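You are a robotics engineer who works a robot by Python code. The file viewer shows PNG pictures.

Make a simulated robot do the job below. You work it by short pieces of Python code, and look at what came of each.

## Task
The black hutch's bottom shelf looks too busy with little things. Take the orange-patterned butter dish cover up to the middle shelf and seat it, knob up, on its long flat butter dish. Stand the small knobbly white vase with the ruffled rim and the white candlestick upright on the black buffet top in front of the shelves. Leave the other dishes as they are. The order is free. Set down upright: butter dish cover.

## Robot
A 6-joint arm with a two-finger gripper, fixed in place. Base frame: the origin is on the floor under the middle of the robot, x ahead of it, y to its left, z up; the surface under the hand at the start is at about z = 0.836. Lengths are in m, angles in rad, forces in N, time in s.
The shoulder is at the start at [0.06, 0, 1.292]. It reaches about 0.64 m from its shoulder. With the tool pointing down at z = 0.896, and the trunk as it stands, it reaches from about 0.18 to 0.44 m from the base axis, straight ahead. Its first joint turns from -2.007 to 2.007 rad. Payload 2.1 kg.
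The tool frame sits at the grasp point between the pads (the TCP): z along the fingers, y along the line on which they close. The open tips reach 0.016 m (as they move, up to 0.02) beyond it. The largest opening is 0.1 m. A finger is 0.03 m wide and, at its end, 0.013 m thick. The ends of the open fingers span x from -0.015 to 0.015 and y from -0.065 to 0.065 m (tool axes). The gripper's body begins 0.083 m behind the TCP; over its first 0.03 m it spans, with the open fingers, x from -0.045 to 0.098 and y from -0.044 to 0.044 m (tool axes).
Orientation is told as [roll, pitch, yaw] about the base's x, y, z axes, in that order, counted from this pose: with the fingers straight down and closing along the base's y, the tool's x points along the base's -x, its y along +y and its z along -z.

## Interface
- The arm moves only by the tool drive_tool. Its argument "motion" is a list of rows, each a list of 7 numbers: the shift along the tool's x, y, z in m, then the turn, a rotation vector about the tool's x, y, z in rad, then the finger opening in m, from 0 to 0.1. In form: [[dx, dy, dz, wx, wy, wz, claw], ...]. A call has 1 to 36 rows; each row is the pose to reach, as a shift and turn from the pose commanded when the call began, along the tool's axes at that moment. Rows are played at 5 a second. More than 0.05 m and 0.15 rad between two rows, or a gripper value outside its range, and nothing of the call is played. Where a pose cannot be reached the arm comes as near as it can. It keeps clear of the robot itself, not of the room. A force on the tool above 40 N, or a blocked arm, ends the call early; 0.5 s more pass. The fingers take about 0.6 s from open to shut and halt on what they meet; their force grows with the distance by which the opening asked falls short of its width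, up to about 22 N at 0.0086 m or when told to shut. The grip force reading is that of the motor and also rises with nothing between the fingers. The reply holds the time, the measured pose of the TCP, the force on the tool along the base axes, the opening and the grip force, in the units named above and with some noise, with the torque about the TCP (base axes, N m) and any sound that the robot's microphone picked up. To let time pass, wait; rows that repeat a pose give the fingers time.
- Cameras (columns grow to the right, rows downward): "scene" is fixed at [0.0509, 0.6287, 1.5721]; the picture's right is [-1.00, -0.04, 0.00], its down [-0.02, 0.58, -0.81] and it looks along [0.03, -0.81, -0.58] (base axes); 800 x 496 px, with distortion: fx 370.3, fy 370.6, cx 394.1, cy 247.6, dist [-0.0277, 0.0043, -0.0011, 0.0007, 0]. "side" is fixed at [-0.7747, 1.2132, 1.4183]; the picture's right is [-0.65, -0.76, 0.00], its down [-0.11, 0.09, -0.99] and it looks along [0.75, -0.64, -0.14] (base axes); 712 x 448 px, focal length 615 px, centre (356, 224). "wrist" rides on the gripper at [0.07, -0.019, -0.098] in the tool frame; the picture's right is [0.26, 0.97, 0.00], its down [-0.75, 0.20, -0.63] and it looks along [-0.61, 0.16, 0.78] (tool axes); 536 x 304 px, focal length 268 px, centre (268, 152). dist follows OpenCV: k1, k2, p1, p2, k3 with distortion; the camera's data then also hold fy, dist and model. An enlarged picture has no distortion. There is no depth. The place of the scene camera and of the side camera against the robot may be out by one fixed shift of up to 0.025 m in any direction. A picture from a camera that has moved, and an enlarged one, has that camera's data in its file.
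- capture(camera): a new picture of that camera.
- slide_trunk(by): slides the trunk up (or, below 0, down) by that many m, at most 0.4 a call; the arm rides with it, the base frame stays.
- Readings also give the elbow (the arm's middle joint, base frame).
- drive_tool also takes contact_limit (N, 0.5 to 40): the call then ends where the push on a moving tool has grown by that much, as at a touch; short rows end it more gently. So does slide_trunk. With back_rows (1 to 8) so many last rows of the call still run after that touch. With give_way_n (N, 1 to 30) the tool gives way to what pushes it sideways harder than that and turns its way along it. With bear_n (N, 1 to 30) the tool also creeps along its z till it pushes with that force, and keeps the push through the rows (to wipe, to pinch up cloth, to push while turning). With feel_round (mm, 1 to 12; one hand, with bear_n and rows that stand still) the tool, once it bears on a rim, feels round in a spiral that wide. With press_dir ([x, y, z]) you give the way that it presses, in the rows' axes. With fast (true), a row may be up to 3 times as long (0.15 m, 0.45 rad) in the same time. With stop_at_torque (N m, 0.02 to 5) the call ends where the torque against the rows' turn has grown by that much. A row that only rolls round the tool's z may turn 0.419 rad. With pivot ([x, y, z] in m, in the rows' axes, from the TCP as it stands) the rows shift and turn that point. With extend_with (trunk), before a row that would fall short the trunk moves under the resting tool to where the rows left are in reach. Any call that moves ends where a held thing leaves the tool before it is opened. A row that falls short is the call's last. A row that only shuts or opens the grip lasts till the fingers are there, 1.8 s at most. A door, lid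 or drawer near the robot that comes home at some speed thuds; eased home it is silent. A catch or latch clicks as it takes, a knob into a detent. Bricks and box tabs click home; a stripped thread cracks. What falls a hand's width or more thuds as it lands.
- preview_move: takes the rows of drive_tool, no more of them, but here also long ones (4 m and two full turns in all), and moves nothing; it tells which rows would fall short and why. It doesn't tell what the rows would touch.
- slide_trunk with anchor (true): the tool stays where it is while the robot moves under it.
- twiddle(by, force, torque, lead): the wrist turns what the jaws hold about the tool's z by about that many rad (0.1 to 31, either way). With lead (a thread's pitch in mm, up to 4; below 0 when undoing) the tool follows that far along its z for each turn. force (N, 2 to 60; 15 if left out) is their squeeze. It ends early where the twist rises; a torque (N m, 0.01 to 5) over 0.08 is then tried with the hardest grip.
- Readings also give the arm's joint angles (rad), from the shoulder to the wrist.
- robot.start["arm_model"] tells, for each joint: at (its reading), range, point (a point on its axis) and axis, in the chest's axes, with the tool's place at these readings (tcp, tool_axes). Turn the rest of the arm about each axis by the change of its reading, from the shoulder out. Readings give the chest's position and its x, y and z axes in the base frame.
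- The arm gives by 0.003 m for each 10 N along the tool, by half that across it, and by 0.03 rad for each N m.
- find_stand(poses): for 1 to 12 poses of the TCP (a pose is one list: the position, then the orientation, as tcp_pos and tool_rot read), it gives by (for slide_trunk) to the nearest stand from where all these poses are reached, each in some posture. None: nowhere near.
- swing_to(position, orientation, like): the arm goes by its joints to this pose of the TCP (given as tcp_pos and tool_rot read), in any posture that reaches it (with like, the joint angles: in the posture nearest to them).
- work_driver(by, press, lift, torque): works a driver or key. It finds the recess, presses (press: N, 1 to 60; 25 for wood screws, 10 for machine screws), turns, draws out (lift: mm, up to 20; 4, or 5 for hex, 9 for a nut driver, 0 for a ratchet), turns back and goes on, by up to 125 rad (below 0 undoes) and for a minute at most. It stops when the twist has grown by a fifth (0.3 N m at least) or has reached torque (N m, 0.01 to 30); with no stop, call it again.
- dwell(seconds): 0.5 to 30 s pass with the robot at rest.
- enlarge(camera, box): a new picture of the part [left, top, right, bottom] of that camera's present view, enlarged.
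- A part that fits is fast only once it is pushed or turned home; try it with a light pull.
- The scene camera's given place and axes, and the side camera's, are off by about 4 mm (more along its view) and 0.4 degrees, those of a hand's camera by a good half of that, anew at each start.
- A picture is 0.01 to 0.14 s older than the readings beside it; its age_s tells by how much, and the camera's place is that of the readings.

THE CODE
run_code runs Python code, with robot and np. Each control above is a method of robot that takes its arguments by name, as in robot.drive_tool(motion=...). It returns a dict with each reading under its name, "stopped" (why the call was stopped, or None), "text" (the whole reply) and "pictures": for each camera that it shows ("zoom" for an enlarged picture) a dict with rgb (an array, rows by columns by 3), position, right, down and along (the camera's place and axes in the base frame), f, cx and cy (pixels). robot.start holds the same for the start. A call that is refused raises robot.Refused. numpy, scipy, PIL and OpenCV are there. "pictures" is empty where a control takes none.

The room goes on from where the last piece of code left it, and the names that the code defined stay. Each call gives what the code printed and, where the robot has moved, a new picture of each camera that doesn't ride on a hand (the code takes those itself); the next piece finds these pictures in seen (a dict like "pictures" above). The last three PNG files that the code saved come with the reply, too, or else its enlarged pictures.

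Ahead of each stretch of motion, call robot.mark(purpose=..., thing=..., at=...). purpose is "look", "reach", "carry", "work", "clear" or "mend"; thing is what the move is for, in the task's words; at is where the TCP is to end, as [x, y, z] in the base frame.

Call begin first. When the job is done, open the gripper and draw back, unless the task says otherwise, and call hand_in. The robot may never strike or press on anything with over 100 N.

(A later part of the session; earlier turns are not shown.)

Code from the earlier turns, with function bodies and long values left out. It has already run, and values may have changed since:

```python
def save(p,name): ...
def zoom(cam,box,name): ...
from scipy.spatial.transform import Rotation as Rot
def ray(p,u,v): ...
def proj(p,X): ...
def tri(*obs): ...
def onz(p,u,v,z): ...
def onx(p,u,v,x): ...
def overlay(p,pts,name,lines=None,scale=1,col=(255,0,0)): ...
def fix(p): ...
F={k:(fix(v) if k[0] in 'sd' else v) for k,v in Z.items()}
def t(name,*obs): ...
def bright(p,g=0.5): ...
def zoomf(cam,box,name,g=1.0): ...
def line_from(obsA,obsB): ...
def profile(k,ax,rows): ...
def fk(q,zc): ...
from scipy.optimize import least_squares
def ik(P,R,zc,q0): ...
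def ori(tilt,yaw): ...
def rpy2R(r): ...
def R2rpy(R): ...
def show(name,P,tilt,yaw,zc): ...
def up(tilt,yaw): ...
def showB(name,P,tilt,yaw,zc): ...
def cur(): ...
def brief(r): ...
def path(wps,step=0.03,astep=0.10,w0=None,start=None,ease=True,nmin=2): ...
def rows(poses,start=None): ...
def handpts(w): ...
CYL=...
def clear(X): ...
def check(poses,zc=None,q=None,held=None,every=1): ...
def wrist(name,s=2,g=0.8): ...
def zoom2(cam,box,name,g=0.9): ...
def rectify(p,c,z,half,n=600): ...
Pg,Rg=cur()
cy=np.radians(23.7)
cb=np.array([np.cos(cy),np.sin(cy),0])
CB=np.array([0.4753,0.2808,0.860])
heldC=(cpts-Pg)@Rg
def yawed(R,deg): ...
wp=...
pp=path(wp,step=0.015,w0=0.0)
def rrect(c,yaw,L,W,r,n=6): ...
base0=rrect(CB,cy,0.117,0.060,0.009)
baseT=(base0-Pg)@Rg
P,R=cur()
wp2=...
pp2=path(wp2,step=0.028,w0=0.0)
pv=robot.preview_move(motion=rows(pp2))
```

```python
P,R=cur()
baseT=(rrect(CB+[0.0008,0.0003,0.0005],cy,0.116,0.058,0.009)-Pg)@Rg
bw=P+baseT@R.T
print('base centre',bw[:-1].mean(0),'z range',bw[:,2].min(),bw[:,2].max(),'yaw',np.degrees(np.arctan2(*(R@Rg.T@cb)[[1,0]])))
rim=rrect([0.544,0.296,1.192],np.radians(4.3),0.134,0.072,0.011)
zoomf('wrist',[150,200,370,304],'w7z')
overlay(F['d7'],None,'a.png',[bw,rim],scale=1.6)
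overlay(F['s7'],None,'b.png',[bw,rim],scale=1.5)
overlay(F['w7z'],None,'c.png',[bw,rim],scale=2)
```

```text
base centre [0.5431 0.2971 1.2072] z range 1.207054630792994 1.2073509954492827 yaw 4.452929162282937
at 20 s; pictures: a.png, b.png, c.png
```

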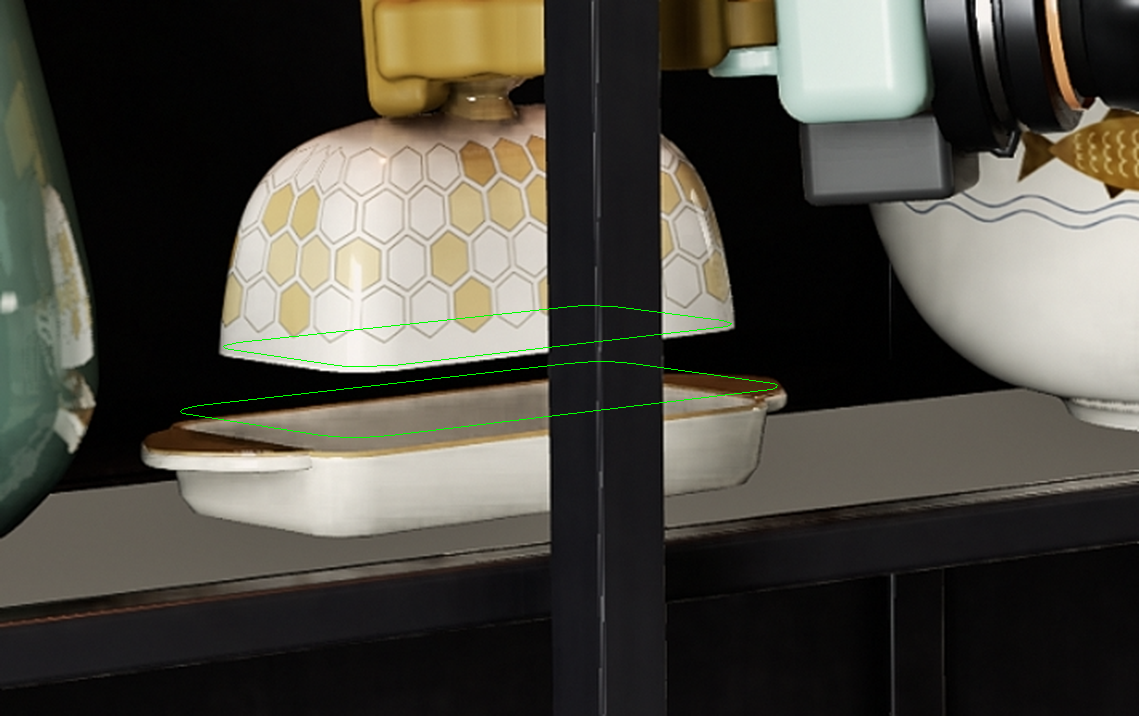

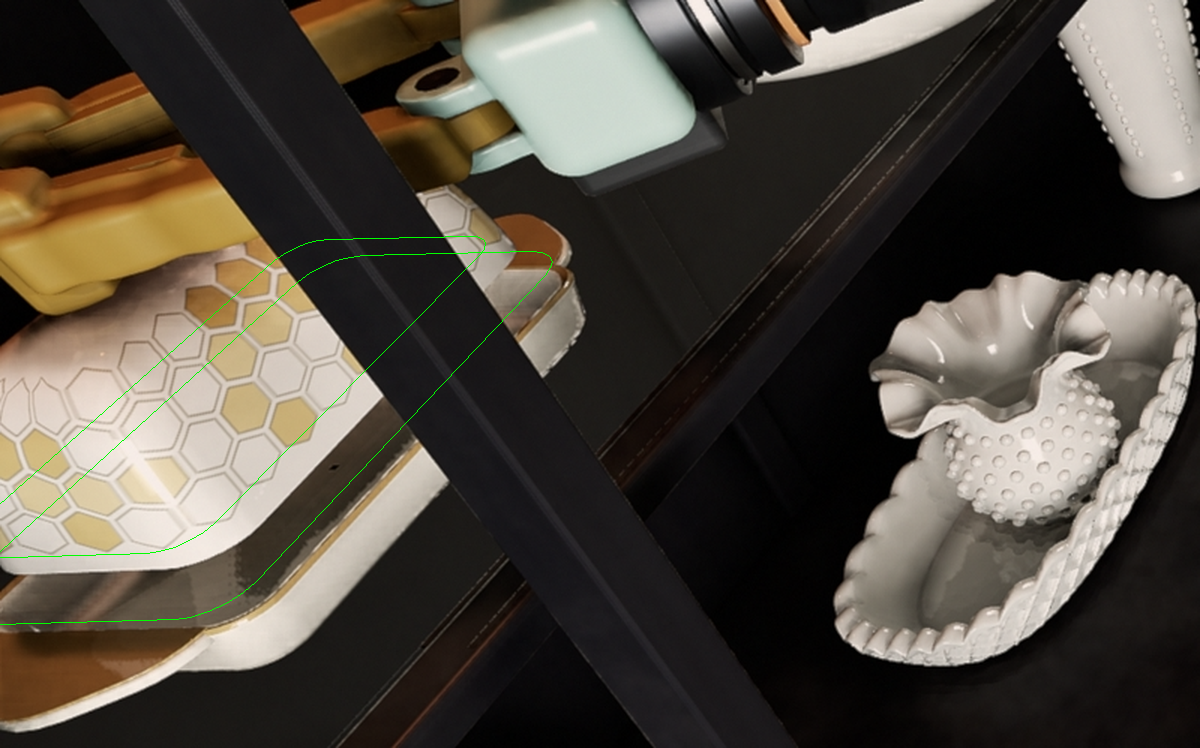

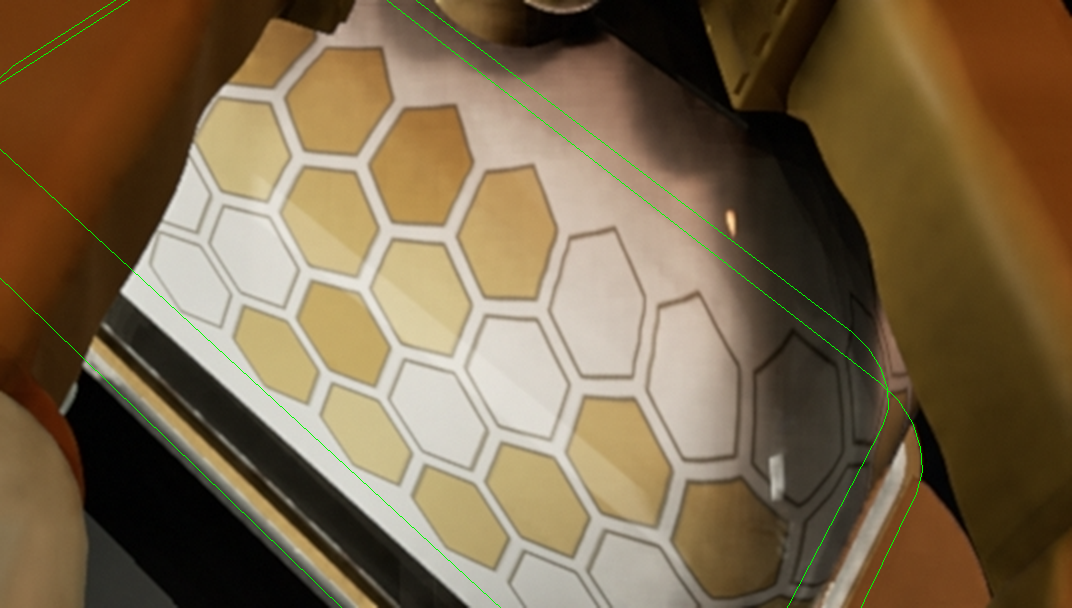

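```python
def sc(pts,s): return np.array(pts,float)/s
rimobs={
 'd7':sc([(182,422),(240,437),(300,448),(350,452),(420,446),(540,432),(680,415),(750,405),(765,401),(300,409),(500,386),(700,389)],1.6),
 's7':sc([(30,630),(120,629),(205,628),(245,615),(300,565),(400,463),(525,337),(560,298),(571,280),(555,267),(520,267)],1.5),
 'w7z':sc([(100,342),(200,437),(300,535),(365,597),(893,452),(860,520),(825,590)],2),
 'w1_dish':sc([(233,125),(260,168),(350,260),(450,357),(520,425),(270,110),(380,91),(430,88),(500,138),(600,218),(700,305),(800,398),(818,425),(805,446),(780,457)],2),
 'w_dish':sc([(150,98),(250,109),(350,121),(415,129),(434,140),(422,170),(402,210),(385,222),(300,213),(200,202),(130,194),(116,185),(124,145),(133,108)],1)}
covobs={
 'd7':sc([(221,353),(280,364),(340,372),(380,372),(460,362),(540,351),(670,335),(733,327)],1.6),
 's7':sc([(10,573),(100,571),(190,566),(235,543),(300,483),(380,400),(495,285),(513,258)],1.5),
 'w7z':sc([(122,295),(250,410),(350,503),(460,600)],2)}
def dist2poly(q,pts):
    a=q[:-1][None];b=q[1:][None];p=pts[:,None]
    ab=b-a;tt=np.clip(((p-a)*ab).sum(-1)/((ab*ab).sum(-1)+1e-12),0,1)
    dv=p-(a+tt[...,None]*ab);d=np.linalg.norm(dv,axis=-1);i=d.argmin(1);k=np.arange(len(pts))
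    return d[k,i]*np.sign(ab[0,i,0]*dv[k,i,1]-ab[0,i,1]*dv[k,i,0])
def pert(p,dp,dr):
    q=dict(p);A=np.array([p['right'],p['down'],p['along']]).T
    q['position']=np.array(p['position'])+A@dp;A2=A@Rot.from_rotvec(dr).as_matrix()
    q['right'],q['down'],q['along']=A2.T;return q
bc=bw[:-1].mean(0)
def cams(x,k):
    if k[0]=='w': return pert(F[k],x[11:14],x[14:17])
    if k[0]=='d': return pert(F[k],x[17:20],np.zeros(3))
    return pert(F[k],x[20:23],np.zeros(3))
def models(x):
    return rrect(x[:3],x[3],x[4],x[5],0.010),rrect(bc+[x[6],x[7],0],x[8],x[9],x[10],0.009)
def res(x):
    rm,cv=models(x);o=[]
    for obs,m in ((rimobs,rm),(covobs,cv)):
        for k,pts in obs.items():
            c=cams(x,k);dist=np.linalg.norm(m[0]-c['position'])
            o+=list(dist2poly(proj(c,m),pts)*dist/c['f']/(0.0005 if k in('d7','s7','w7z') else 0.0015))
    o+=list(x[6:8]/0.001)+[(x[8]-np.radians(4.45))/0.015]+list(x[11:14]/0.002)+list(x[14:17]/0.004)+list(x[17:23]/0.005)
    return np.array(o)
x0=np.r_[0.545,0.297,1.19,np.radians(4.3),0.132,0.07,0,0,np.radians(4.45),0.116,0.058,np.zeros(12)]
s=least_squares(res,x0,x_scale=0.001);x=s.x
print('dish',x[:3],'yaw',np.degrees(x[3]),'LW',x[4:6]);print('cover',bc+[x[6],x[7],0],'yaw',np.degrees(x[8]),'LW',x[9:11]);print(x[11:],np.sqrt(np.mean(s.fun**2)))
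rm,cv=models(x)
overlay(cams(x,'d7'),None,'a.png',[rm,cv],scale=1.6);overlay(cams(x,'s7'),None,'b.png',[rm,cv],scale=1.5);overlay(cams(x,'w7z'),None,'c.png',[rm,cv],scale=2)
```

```text
dish [0.5506 0.2994 1.1885] yaw 3.0828149339795794 LW [0.1322 0.0727]
cover [0.543  0.2971 1.2072] yaw 4.6111252857806475 LW [0.1303 0.0577]
[ 0.0021 -0.0007  0.0018  0.0003 -0.0011 -0.0004 -0.0037 -0.0004 -0.0014 -0.0067  0.0003 -0.0067] 0.7847705921816224
at 20 s; pictures: a.png, b.png, c.png
```

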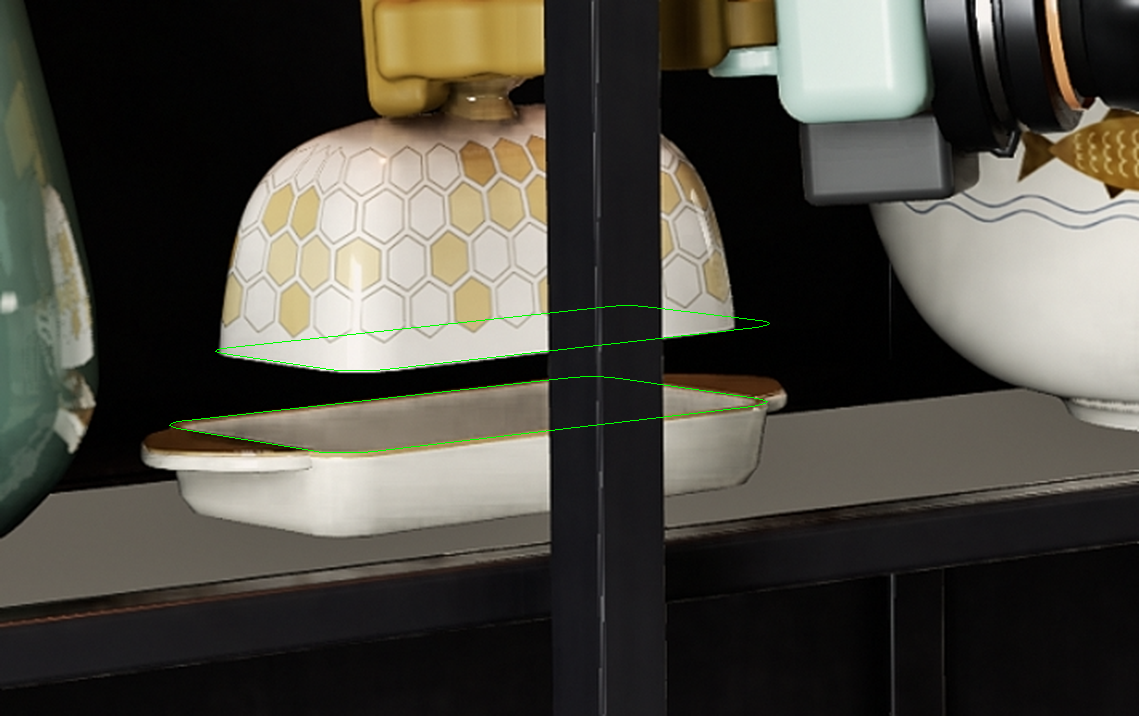

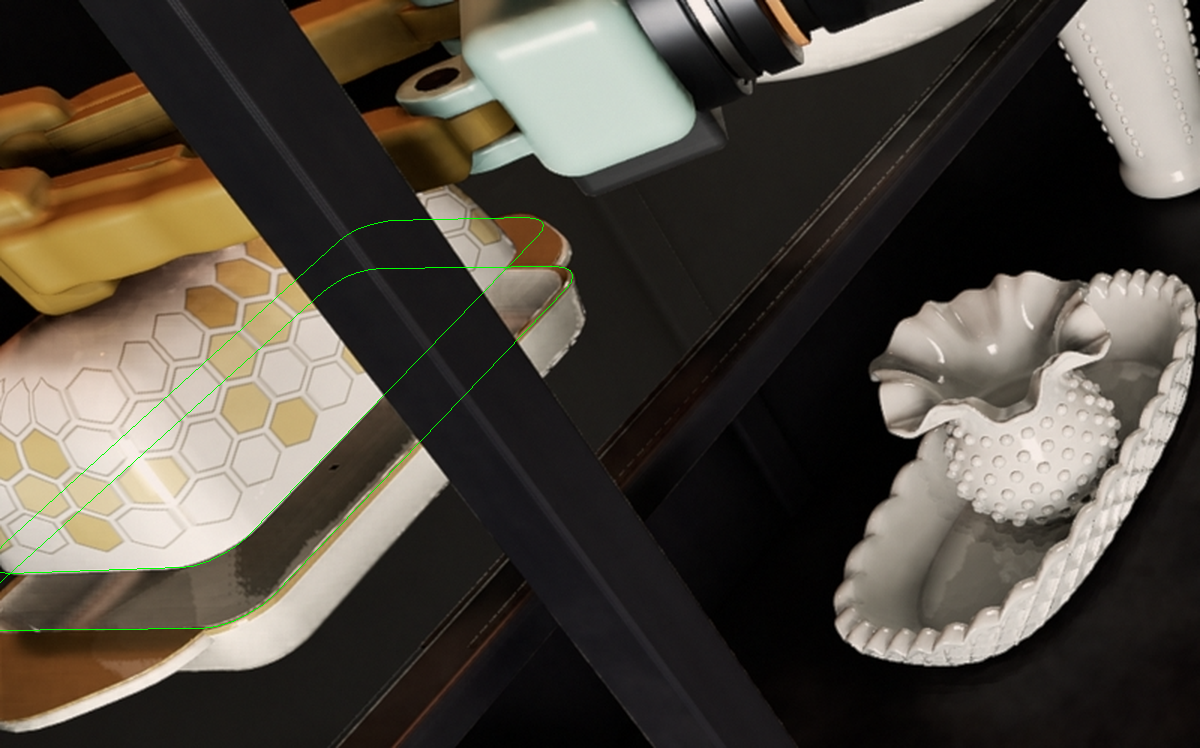

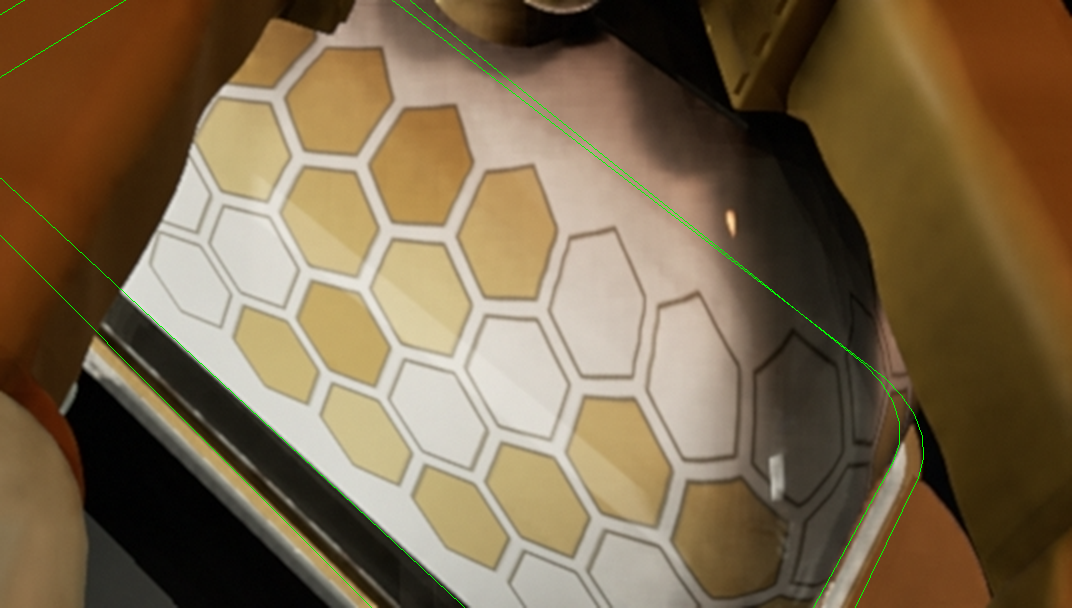

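```python
def res2(x):
    rm,cv=models(x);o=list(res(x))
    c=cams(x,'d7');k=1.62/c['f']/0.0003
    u=proj(c,cv)[:,0];o+=[(u.min()-220/1.6)*k,(u.max()-734/1.6)*k]
    u=proj(c,rm)[:,0];o+=[(u.min()-182/1.6)*k*0.5,(u.max()-765/1.6)*k*0.5]
    c=cams(x,'s7');k=0.5/c['f']/0.0004
    o+=[(proj(c,cv)[:,0].max()-514/1.5)*k,(proj(c,rm)[:,0].max()-572/1.5)*k]
    o+=[(x[9]-0.116)/0.0015]
    return np.array(o)
s=least_squares(res2,x0,x_scale=0.001);x=s.x
print('dish',x[:3],'yaw',np.degrees(x[3]),'LW',x[4:6]);print('cover',bc+[x[6],x[7],0],'yaw',np.degrees(x[8]),'LW',x[9:11]);print(x[11:],np.sqrt(np.mean(s.fun**2)))
cov=np.linalg.inv(s.jac.T@s.jac);print(np.sqrt(np.diag(cov))[:11])
rm,cv=models(x)
overlay(cams(x,'d7'),None,'a.png',[rm,cv],scale=1.6);overlay(cams(x,'s7'),None,'b.png',[rm,cv],scale=1.5);overlay(cams(x,'w1_dish'),None,'c.png',[rm],scale=2)
```

```text
dish [0.5498 0.2977 1.1889] yaw 3.105032164587509 LW [0.1311 0.0715]
cover [0.5432 0.3012 1.2072] yaw 4.5508287996834165 LW [0.1169 0.0587]
[ 0.004   0.0008  0.0015  0.0032 -0.0062  0.0018 -0.0031 -0.0008 -0.002  -0.0087 -0.0006 -0.0029] 0.9509403814568879
[0.0006 0.0005 0.0002 0.004  0.0006 0.0008 0.0006 0.0006 0.0048 0.0006 0.0009]
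at 20 s; pictures: a.png, b.png, c.png
```

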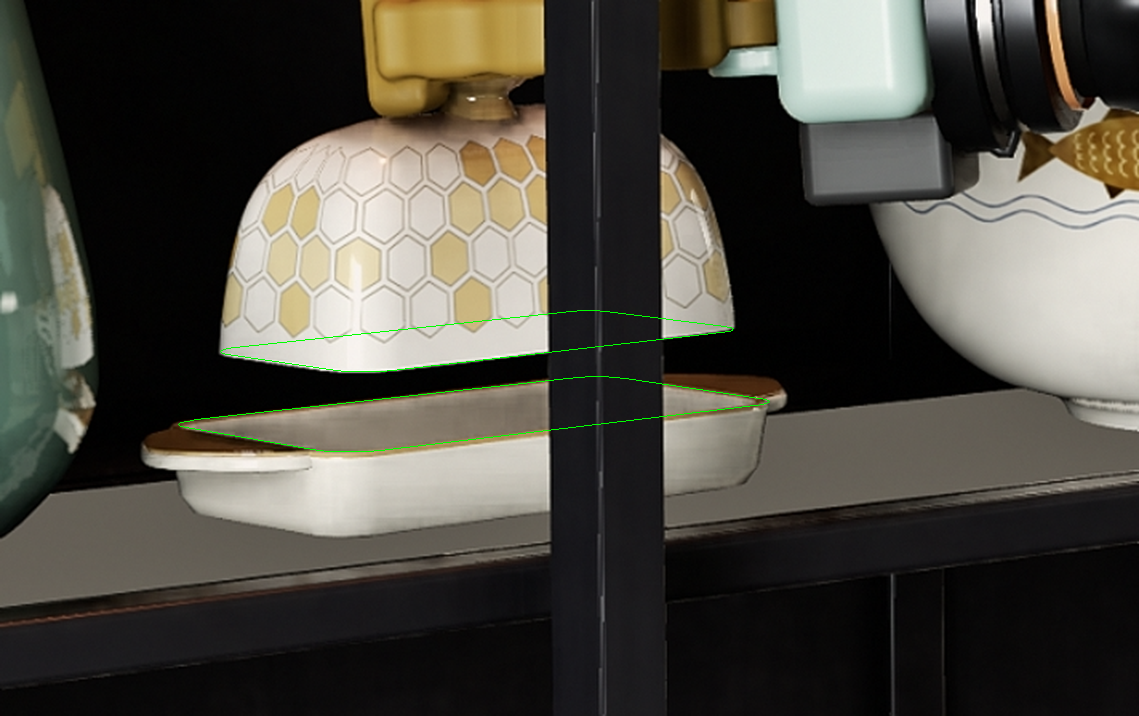

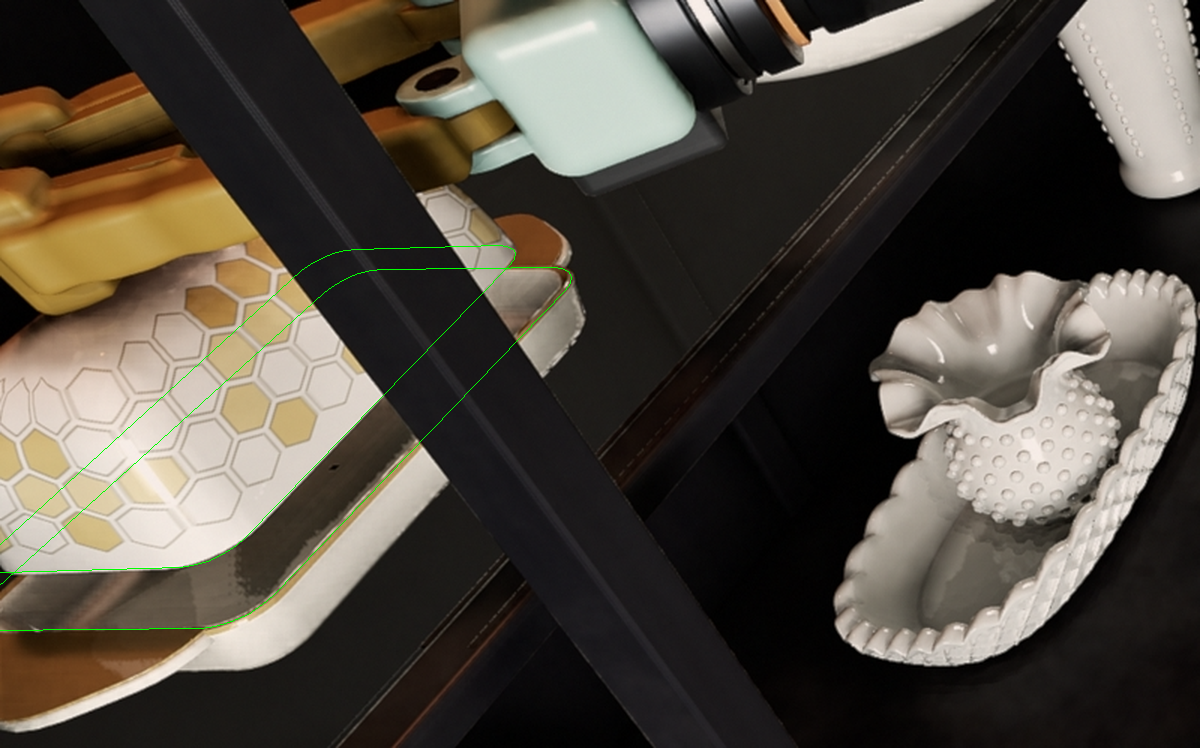

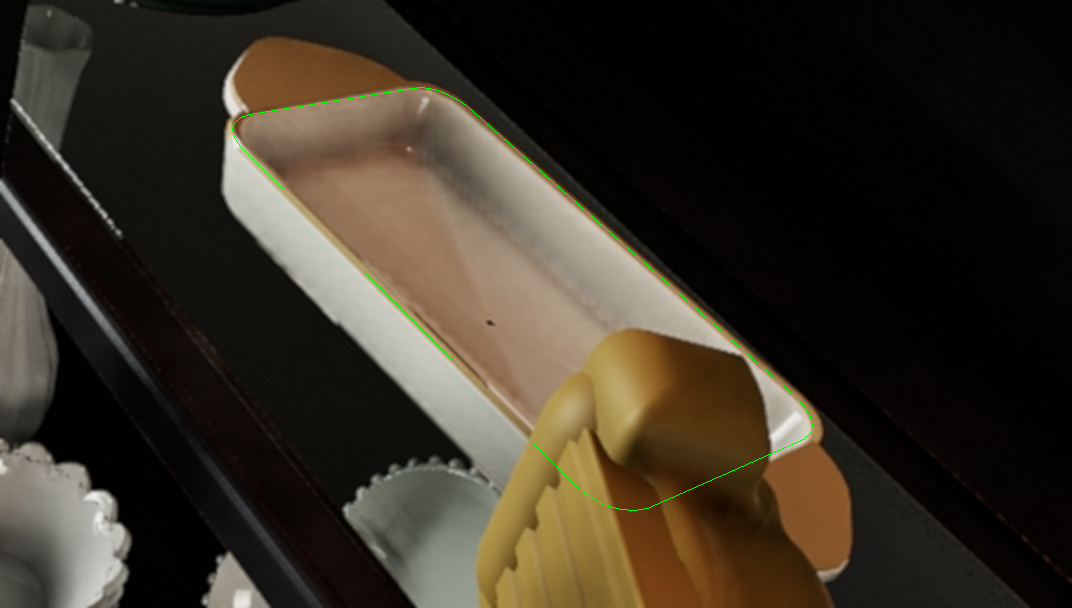

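```python
P,R=cur()
R1=yawed(R,-1.3)
pp=path([(P+[0.005,-0.0025,-0.007],yawed(R,-1.0),0.0),(P+[0.0063,-0.0032,-0.017],R1,0.0)],step=0.006,w0=0.0)
brief(robot.drive_tool(motion=rows(pp),contact_limit=3))
zoom2('wrist',[150,200,370,304],'w8z');zoom2('side',[256,190,326,234],'d8');zoom2('scene',[0,265,110,385],'s8')
```

```text
stopped None | t 21.9 tcp [0.5504, 0.2967, 1.2632] rot [-0.056, 1.501, -2.541] F [0.2, 0.2, -2.3] Tq [-0.02, 0.02, 0.0] w 0.0184 gf 18.3 q [-0.473, 0.635, 0.0, 1.236, 2.461, 0.293, 0.651] chest 1.1522
at 22 s; pictures: scene, side, w8z.png, d8.png, s8.png
```

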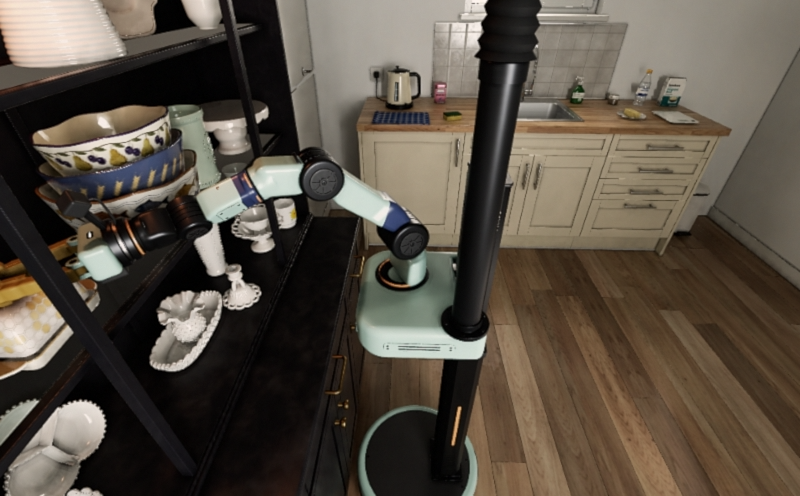

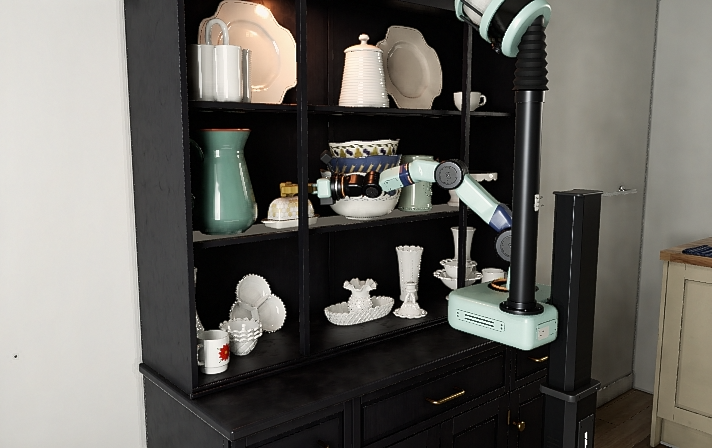

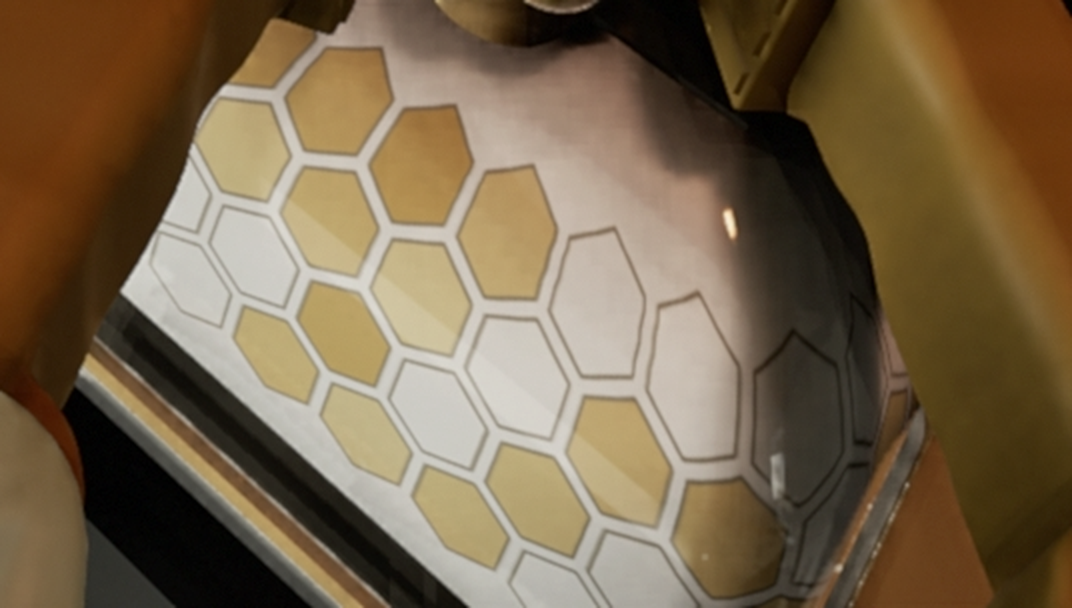

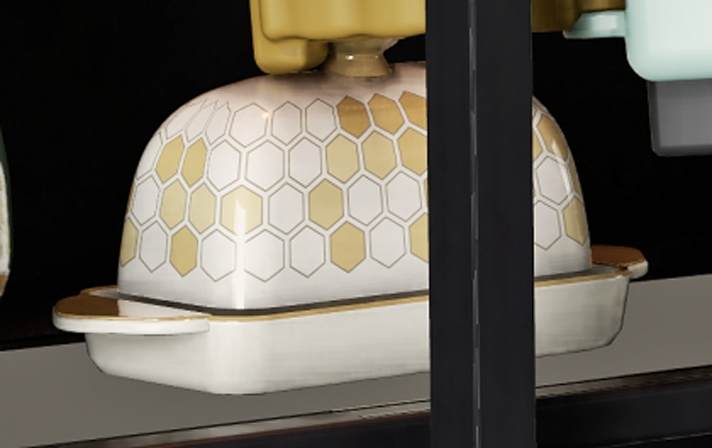

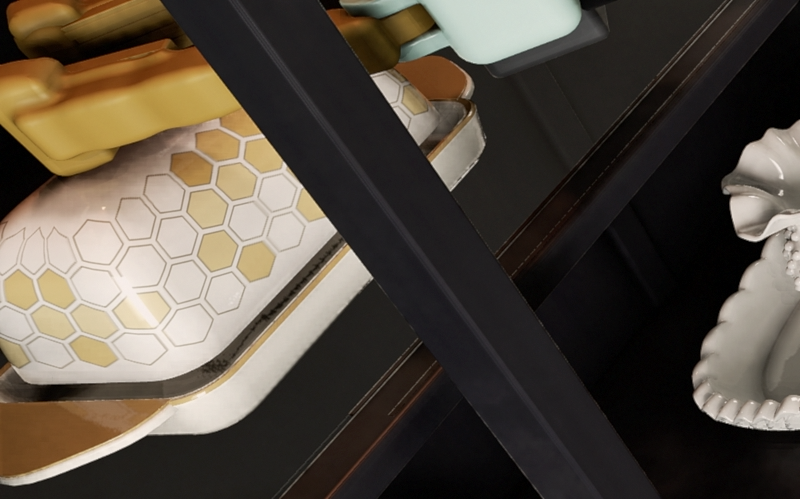

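```python
P,R=cur()
pp=[(P+[0,-0.0004*min(1,i/2),-0.0025*i],R,0.0) for i in range(1,10)]
brief(robot.drive_tool(motion=rows(pp),contact_limit=2.5))
zoom2('wrist',[150,200,370,304],'w9z');zoom2('side',[256,190,326,234],'d9');zoom2('scene',[0,265,110,385],'s9')
```

```text
stopped stopped in row 9: the force on the tool changed by as much as was asked; the commanded pose now lies on the row's line, as far along as the tool got | t 24.2 tcp [0.551, 0.2969, 1.2472] rot [-0.059, 1.499, -2.545] F [0.2, 0.2, -1.8] Tq [0.03, -0.02, 0.01] w 0.0184 gf 18.6 q [-0.473, 0.649, 0.0, 1.288, 2.578, 0.346, 0.527] chest 1.1521
at 24 s; pictures: scene, side, w9z.png, d9.png, s9.png
```

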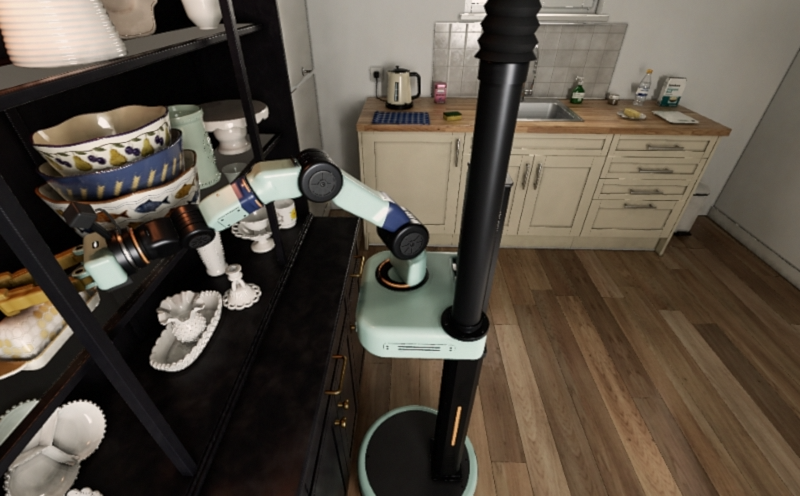

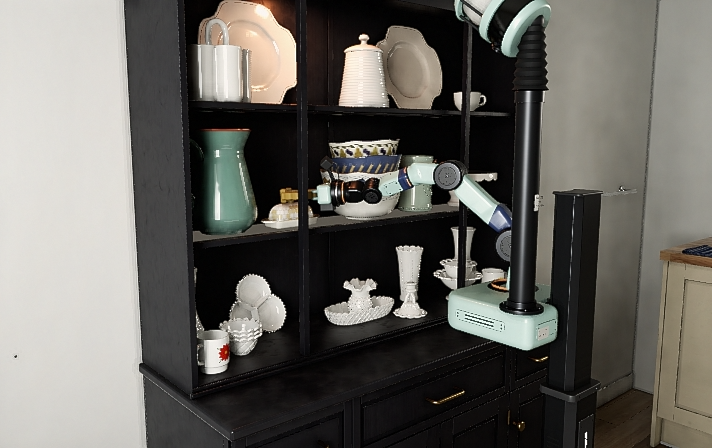

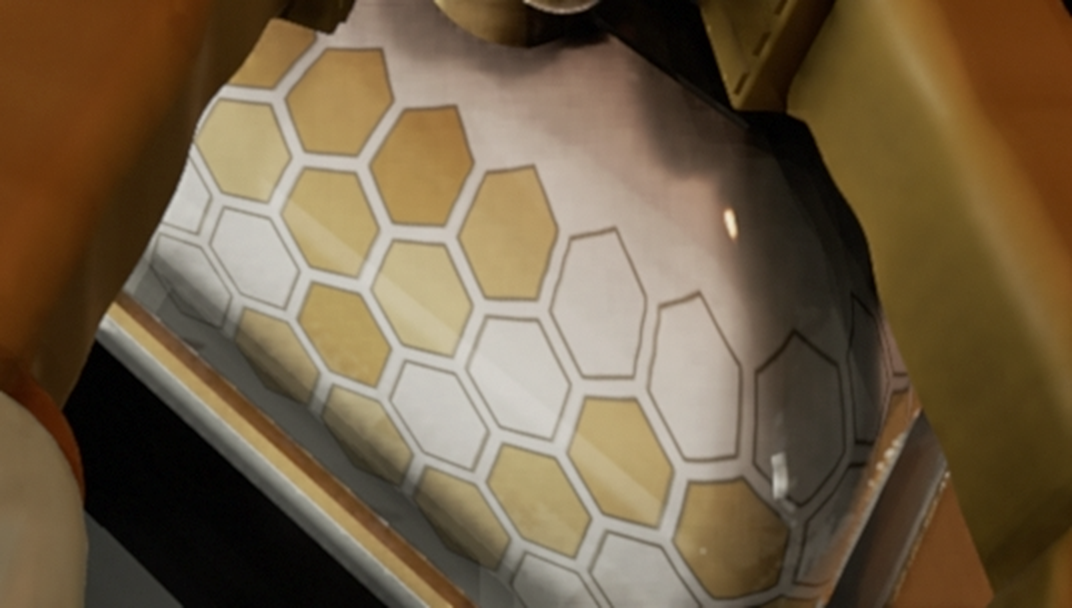

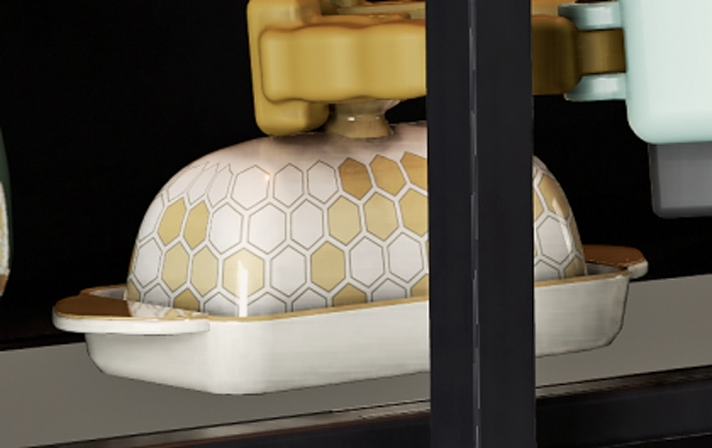

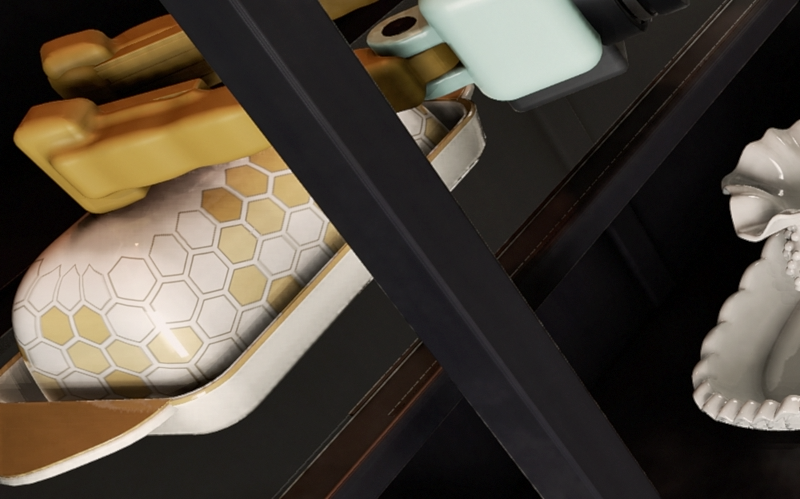

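```python
P,R=cur()
back=P-0.065*R[:,2]+[0,0,0.008]
robot.mark(purpose='clear',thing='butter dish cover',at=[float(a) for a in back])
pp=[(P+[0,0,-0.0006],R,0.024),(P+[0,0,-0.0006],R,0.046)]
pp+=path([(P-0.03*R[:,2]+[0,0,0.004],yawed(R,0.5),0.052),(back,yawed(R,3),0.058)],step=0.02,w0=0.046)
pp.insert(2,pp[1])
check(pp)
brief(robot.drive_tool(motion=rows(pp)))
wrist('w10');zoom2('side',[256,190,326,234],'d10');zoom2('side',[328,272,392,322],'d_vase2')
```

```text
0 [0.551 0.297 1.247] w0.024 [-0.48  0.66  1.28  2.58  0.34  0.53] e0.000 wr [0.38 0.16 1.26] mid 0.034 bowl 0.041 
1 [0.551 0.297 1.247] w0.046 [-0.48  0.66  1.28  2.58  0.34  0.53] e0.000 wr [0.38 0.16 1.26] mid 0.034 bowl 0.041 
2 [0.551 0.297 1.247] w0.046 [-0.48  0.66  1.28  2.58  0.34  0.53] e0.000 wr [0.38 0.16 1.26] mid 0.034 bowl 0.041 
3 [0.546 0.293 1.249] w0.047 [-0.47  0.62  1.33  2.6   0.36  0.51] e0.000 wr [0.37 0.16 1.26] mid 0.037 bowl 0.042 
4 [0.536 0.285 1.251] w0.050 [-0.46  0.56  1.43  2.61  0.39  0.49] e0.000 wr [0.36 0.15 1.27] mid 0.039 bowl 0.042 
5 [0.524 0.276 1.254] w0.053 [-0.45  0.49  1.54  2.6   0.43  0.49] e0.000 wr [0.35 0.14 1.27] bowl 0.040 mid 0.042 
6 [0.511 0.266 1.257] w0.056 [-0.43  0.42  1.63  2.56  0.48  0.52] e0.000 wr [0.34 0.13 1.27] bowl 0.039 mid 0.045 
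7 [0.503 0.26  1.259] w0.057 [-0.41  0.38  1.69  2.51  0.51  0.55] e0.000 wr [0.34 0.12 1.27] bowl 0.038 mid 0.047 
8 [0.5   0.257 1.26 ] w0.058 [-0.4   0.36  1.71  2.48  0.52  0.57] e0.000 wr [0.33 0.11 1.28] bowl 0.037 mid 0.048 
stopped None | t 28.0 tcp [0.4963, 0.2563, 1.2574] rot [-0.049, 1.504, -2.487] F [0.3, -0.4, 0.5] Tq [-0.01, -0.03, 0.01] w 0.0579 gf 0.1 q [-0.4, 0.347, 0.0, 1.745, 2.52, 0.538, 0.534] chest 1.1522
at 28 s; pictures: scene, side, w10.png, d10.png, d_vase2.png
```

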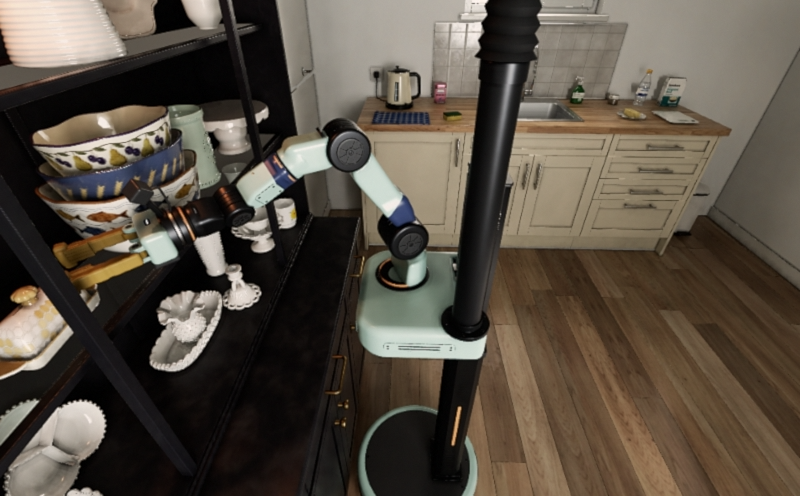

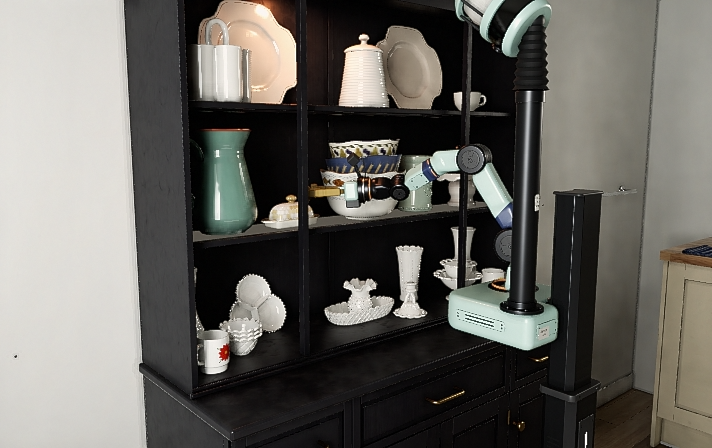

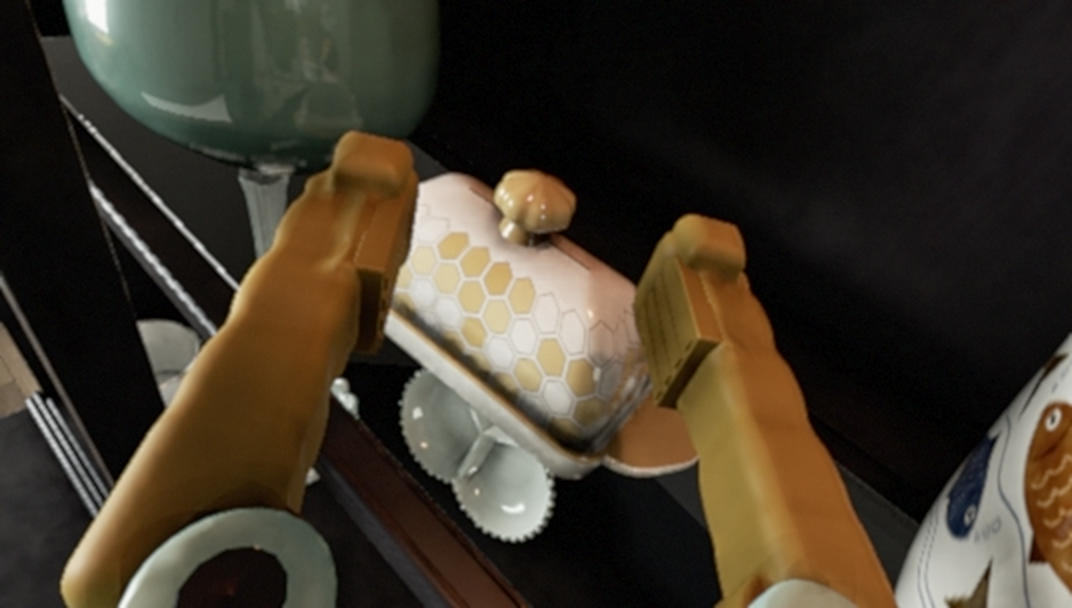

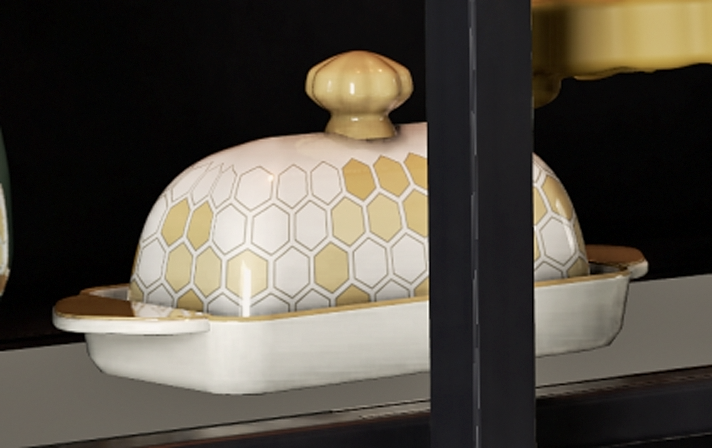

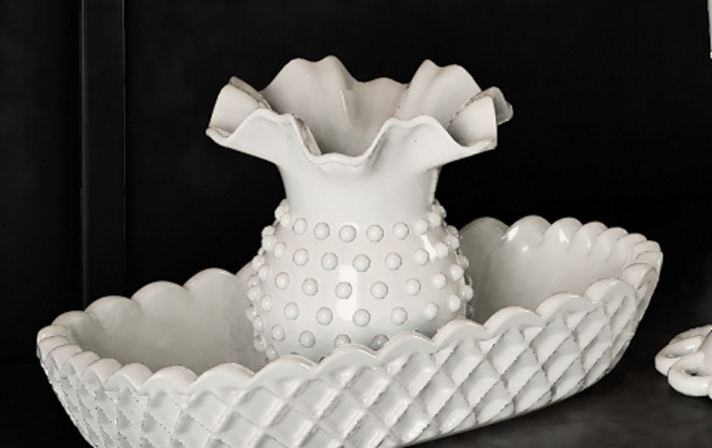

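```python
V=np.array([0.5595,0.046,0.9])
profile('d_vase2',V,[('valley l',206,206,132),('valley r',497,497,146),('flare',276,446,165),('neck',285,436,190),('neck low',286,436,200),('sh1',274,447,212),('sh2',262,460,236),('body',252,470,268),('eq',247,474,295),('low',253,470,335)])
print('front valley',[onz(F['d_vase2'],345,165,z) for z in (0.955,0.96,0.965)])
# oval rim scallop tops in both fixed views
for uv in [(290,355),(395,335),(460,320),(515,307),(560,294)]:
    print(uv,[ (onz(F['d_vase2'],*uv,z)[:2].round(3).tolist(),proj(F['s_vase'],onz(F['d_vase2'],*uv,z))[0].round().tolist()) for z in (0.900,0.905,0.910)])
Rv=up(88,20);Kv=np.array([0.5595,0.046,0.935])
prev=Kv-0.085*Rv[:,2]
wp=[(np.array([0.42,0.215,1.255]),up(86,44),0.065),(np.array([0.395,0.18,1.17]),up(87,42),0.072),(np.array([0.402,0.10,1.03]),up(88,36),0.082),(np.array([0.44,0.025,0.955]),up(88,25),0.09),(prev,Rv,0.09)]
pp=path(wp,step=0.04)
check(pp)
```

```text
valley l dia 0.0000 z 0.9598 [0.5918 0.0856 0.9598]
   valley r dia 0.0000 z 0.9551 [0.5296 0.0131 0.9551]
   flare dia 0.0559 z 0.9485 [0.5593 0.0464 0.9485]
   neck dia 0.0497 z 0.9400 [0.5595 0.0465 0.94  ]
   neck low dia 0.0493 z 0.9366 [0.5594 0.0464 0.9366]
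   sh1 dia 0.0569 z 0.9326 [0.5594 0.0466 0.9326]
   sh2 dia 0.0652 z 0.9245 [0.5592 0.0465 0.9245]
   body dia 0.0718 z 0.9137 [0.5591 0.0466 0.9137]
   eq dia 0.0748 z 0.9046 [0.5591 0.0468 0.9046]
   low dia 0.0716 z 0.8909 [0.5589 0.0465 0.8909]
front valley [array([0.5435, 0.067 , 0.955 ]), array([0.5287, 0.0797, 0.96  ]), array([0.514 , 0.0924, 0.965 ])]
(290, 355) [([0.533, 0.099], [330.0, 351.0]), ([0.52, 0.11], [338.0, 360.0]), ([0.507, 0.121], [347.0, 369.0])]
(395, 335) [([0.528, 0.059], [365.0, 305.0]), ([0.515, 0.07], [373.0, 313.0]), ([0.502, 0.081], [382.0, 322.0])]
(460, 320) [([0.528, 0.031], [384.0, 276.0]), ([0.515, 0.043], [392.0, 284.0]), ([0.502, 0.054], [401.0, 292.0])]
(515, 307) [([0.527, 0.007], [400.0, 251.0]), ([0.514, 0.019], [408.0, 259.0]), ([0.501, 0.031], [416.0, 267.0])]
(560, 294) [([0.529, -0.015], [410.0, 230.0]), ([0.516, -0.003], [418.0, 237.0]), ([0.503, 0.009], [427.0, 245.0])]
0 [0.481 0.249 1.257] w0.059 [-0.39  0.28  1.85  2.51  0.58  0.53] e0.000 wr [0.32 0.1  1.27] bowl 0.042 post1 0.042 
1 [0.453 0.236 1.257] w0.061 [-0.36  0.16  2.02  2.47  0.65  0.54] e0.000 wr [0.29 0.09 1.27] post1 0.048 bowl 0.050 
2 [0.421 0.216 1.255] w0.065 [-0.3   0.02  2.21  2.4   0.72  0.56] e0.000 wr [0.26 0.06 1.27] bowl 0.053 mid 0.066 
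3 [0.404 0.199 1.227] w0.068 [-0.26  0.01  2.39  2.47  0.88  0.43] e0.000 wr [0.24 0.05 1.24] mid 0.038 bowl 0.051 
4 [0.397 0.188 1.191] w0.071 [-0.22  0.12  2.52  2.55  1.08  0.27] e0.000 wr [0.23 0.04 1.2 ] mid 0.013 bowl 0.046 
5 [0.395 0.173 1.156] w0.073 [-0.16  0.29  2.57  2.54  1.28  0.16] e0.004 wr [0.23 0.03 1.17] mid 0.013 bowl 0.035 
6 [0.396 0.156 1.121] w0.075 [-0.07  0.5   2.57  2.5   1.47  0.04] e0.006 wr [0.24 0.01 1.13] mid 0.016 bowl 0.041 
7 [0.397 0.138 1.088] w0.078 [ 0.01  0.7   2.57  2.45  1.63 -0.08] e0.001 wr [ 0.23 -0.    1.1 ] mid 0.046 bowl 0.068 
8 [0.4   0.118 1.055] w0.080 [ 0.1   0.89  2.51  2.38  1.72 -0.18] e0.000 wr [ 0.23 -0.02  1.06] mid 0.078 vase 0.090 
9 [0.403 0.095 1.024] w0.083 [ 0.19  1.06  2.42  2.31  1.77 -0.25] e0.000 wr [ 0.22 -0.03  1.03] vase 0.065 bowl 0.107 
10 [0.41  0.069 0.998] w0.086 [ 0.29  1.19  2.3   2.26  1.77 -0.27] e0.000 wr [ 0.23 -0.05  1.01] vase 0.051 candle 0.080 
11 [0.423 0.042 0.974] w0.089 [ 0.36  1.3   2.17  2.26  1.75 -0.25] e0.000 wr [ 0.23 -0.06  0.98] candle 0.046 vase 0.050 
12 [0.446 0.023 0.951] w0.090 [ 0.34  1.39  2.01  2.37  1.73 -0.18] e0.000 wr [ 0.25 -0.07  0.96] candle 0.019 vase 0.043 
13 [0.469 0.018 0.941] w0.090 [ 0.29  1.43  1.9   2.48  1.68 -0.11] e0.000 wr [ 0.26 -0.06  0.95] candle 0.006 vase 0.032 
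14 [0.48  0.017 0.938] w0.090 [ 0.27  1.45  1.84  2.53  1.66 -0.08] e0.000 wr [ 0.27 -0.06  0.95] candle 0.003 vase 0.027
at 28 s; pictures: none, as the robot has not moved
```

```python
CYL['candle']=([.496,-.099],.021,.86,.962);CYL['candlebase']=([.496,-.099],.052,.86,.895)
Kv=np.array([0.5595,0.0463,0.9355]);prev=Kv-0.085*Rv[:,2]
wp=[(np.array([0.42,0.232,1.255]),up(86,45),0.058),(np.array([0.386,0.225,1.18]),up(87,47),0.058),(np.array([0.392,0.185,1.07]),up(88,43),0.066),(np.array([0.412,0.075,0.98]),up(88,31),0.084),(np.array([0.448,0.022,0.945]),up(88,22),0.09),(prev,Rv,0.09)]
pp=path(wp,step=0.04)
check(pp)
pv=robot.preview_move(motion=rows(pp));print(pv['text'])
```

```text
0 [0.48  0.251 1.257] w0.058 [-0.4   0.28  1.85  2.52  0.58  0.52] e0.000 wr [0.32 0.11 1.27] post1 0.041 bowl 0.043 
1 [0.452 0.241 1.257] w0.058 [-0.38  0.17  2.01  2.49  0.64  0.53] e0.000 wr [0.29 0.09 1.27] post1 0.044 bowl 0.054 
2 [0.416 0.231 1.253] w0.058 [-0.36  0.03  2.2   2.45  0.71  0.53] e0.000 wr [0.26 0.08 1.27] post1 0.057 mid 0.064 
3 [0.395 0.228 1.222] w0.058 [-0.36  0.06  2.37  2.55  0.88  0.38] e0.000 wr [0.24 0.07 1.24] mid 0.037 post1 0.069 
4 [0.386 0.226 1.186] w0.058 [-0.36  0.18  2.48  2.61  1.09  0.24] e0.000 wr [0.24 0.07 1.2 ] mid 0.026 post1 0.077 
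5 [0.387 0.218 1.149] w0.059 [-0.33  0.36  2.52  2.63  1.3   0.12] e0.000 wr [0.24 0.06 1.16] mid 0.024 bowl 0.081 
6 [0.389 0.206 1.113] w0.062 [-0.28  0.56  2.53  2.63  1.49  0.02] e0.000 wr [0.23 0.05 1.12] mid 0.029 bowl 0.082 
7 [0.391 0.19  1.079] w0.065 [-0.22  0.76  2.51  2.6   1.64 -0.06] e0.000 wr [0.23 0.04 1.09] mid 0.057 bowl 0.091 
8 [0.394 0.168 1.049] w0.069 [-0.14  0.93  2.47  2.55  1.75 -0.14] e0.000 wr [0.23 0.02 1.06] mid 0.085 bowl 0.105 
9 [0.398 0.139 1.024] w0.074 [-0.02  1.06  2.42  2.47  1.81 -0.21] e0.000 wr [0.23 0.   1.03] vase 0.084 mid 0.109 
10 [0.404 0.109 1.003] w0.079 [ 0.11  1.18  2.35  2.39  1.82 -0.26] e0.000 wr [ 0.22 -0.02  1.01] vase 0.061 shelf0 0.107 
11 [0.411 0.078 0.982] w0.084 [ 0.22  1.27  2.26  2.35  1.82 -0.28] e0.000 wr [ 0.22 -0.04  0.99] vase 0.050 shelf0 0.087 
12 [0.423 0.048 0.963] w0.087 [ 0.3   1.36  2.15  2.35  1.8  -0.26] e0.000 wr [ 0.23 -0.05  0.97] vase 0.048 shelf0 0.067 
13 [0.445 0.023 0.946] w0.090 [ 0.32  1.42  2.01  2.42  1.75 -0.19] e0.000 wr [ 0.24 -0.06  0.95] candlebase 0.042 vase 0.045 
14 [0.468 0.018 0.94 ] w0.090 [ 0.28  1.44  1.9   2.5   1.69 -0.12] e0.000 wr [ 0.26 -0.06  0.95] candlebase 0.031 vase 0.033 
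15 [0.48  0.017 0.938] w0.090 [ 0.26  1.44  1.84  2.53  1.66 -0.08] e0.000 wr [ 0.27 -0.06  0.95] vase 0.027 candlebase 0.029 
every row is in reach
at 28 s; pictures: scene, side
```

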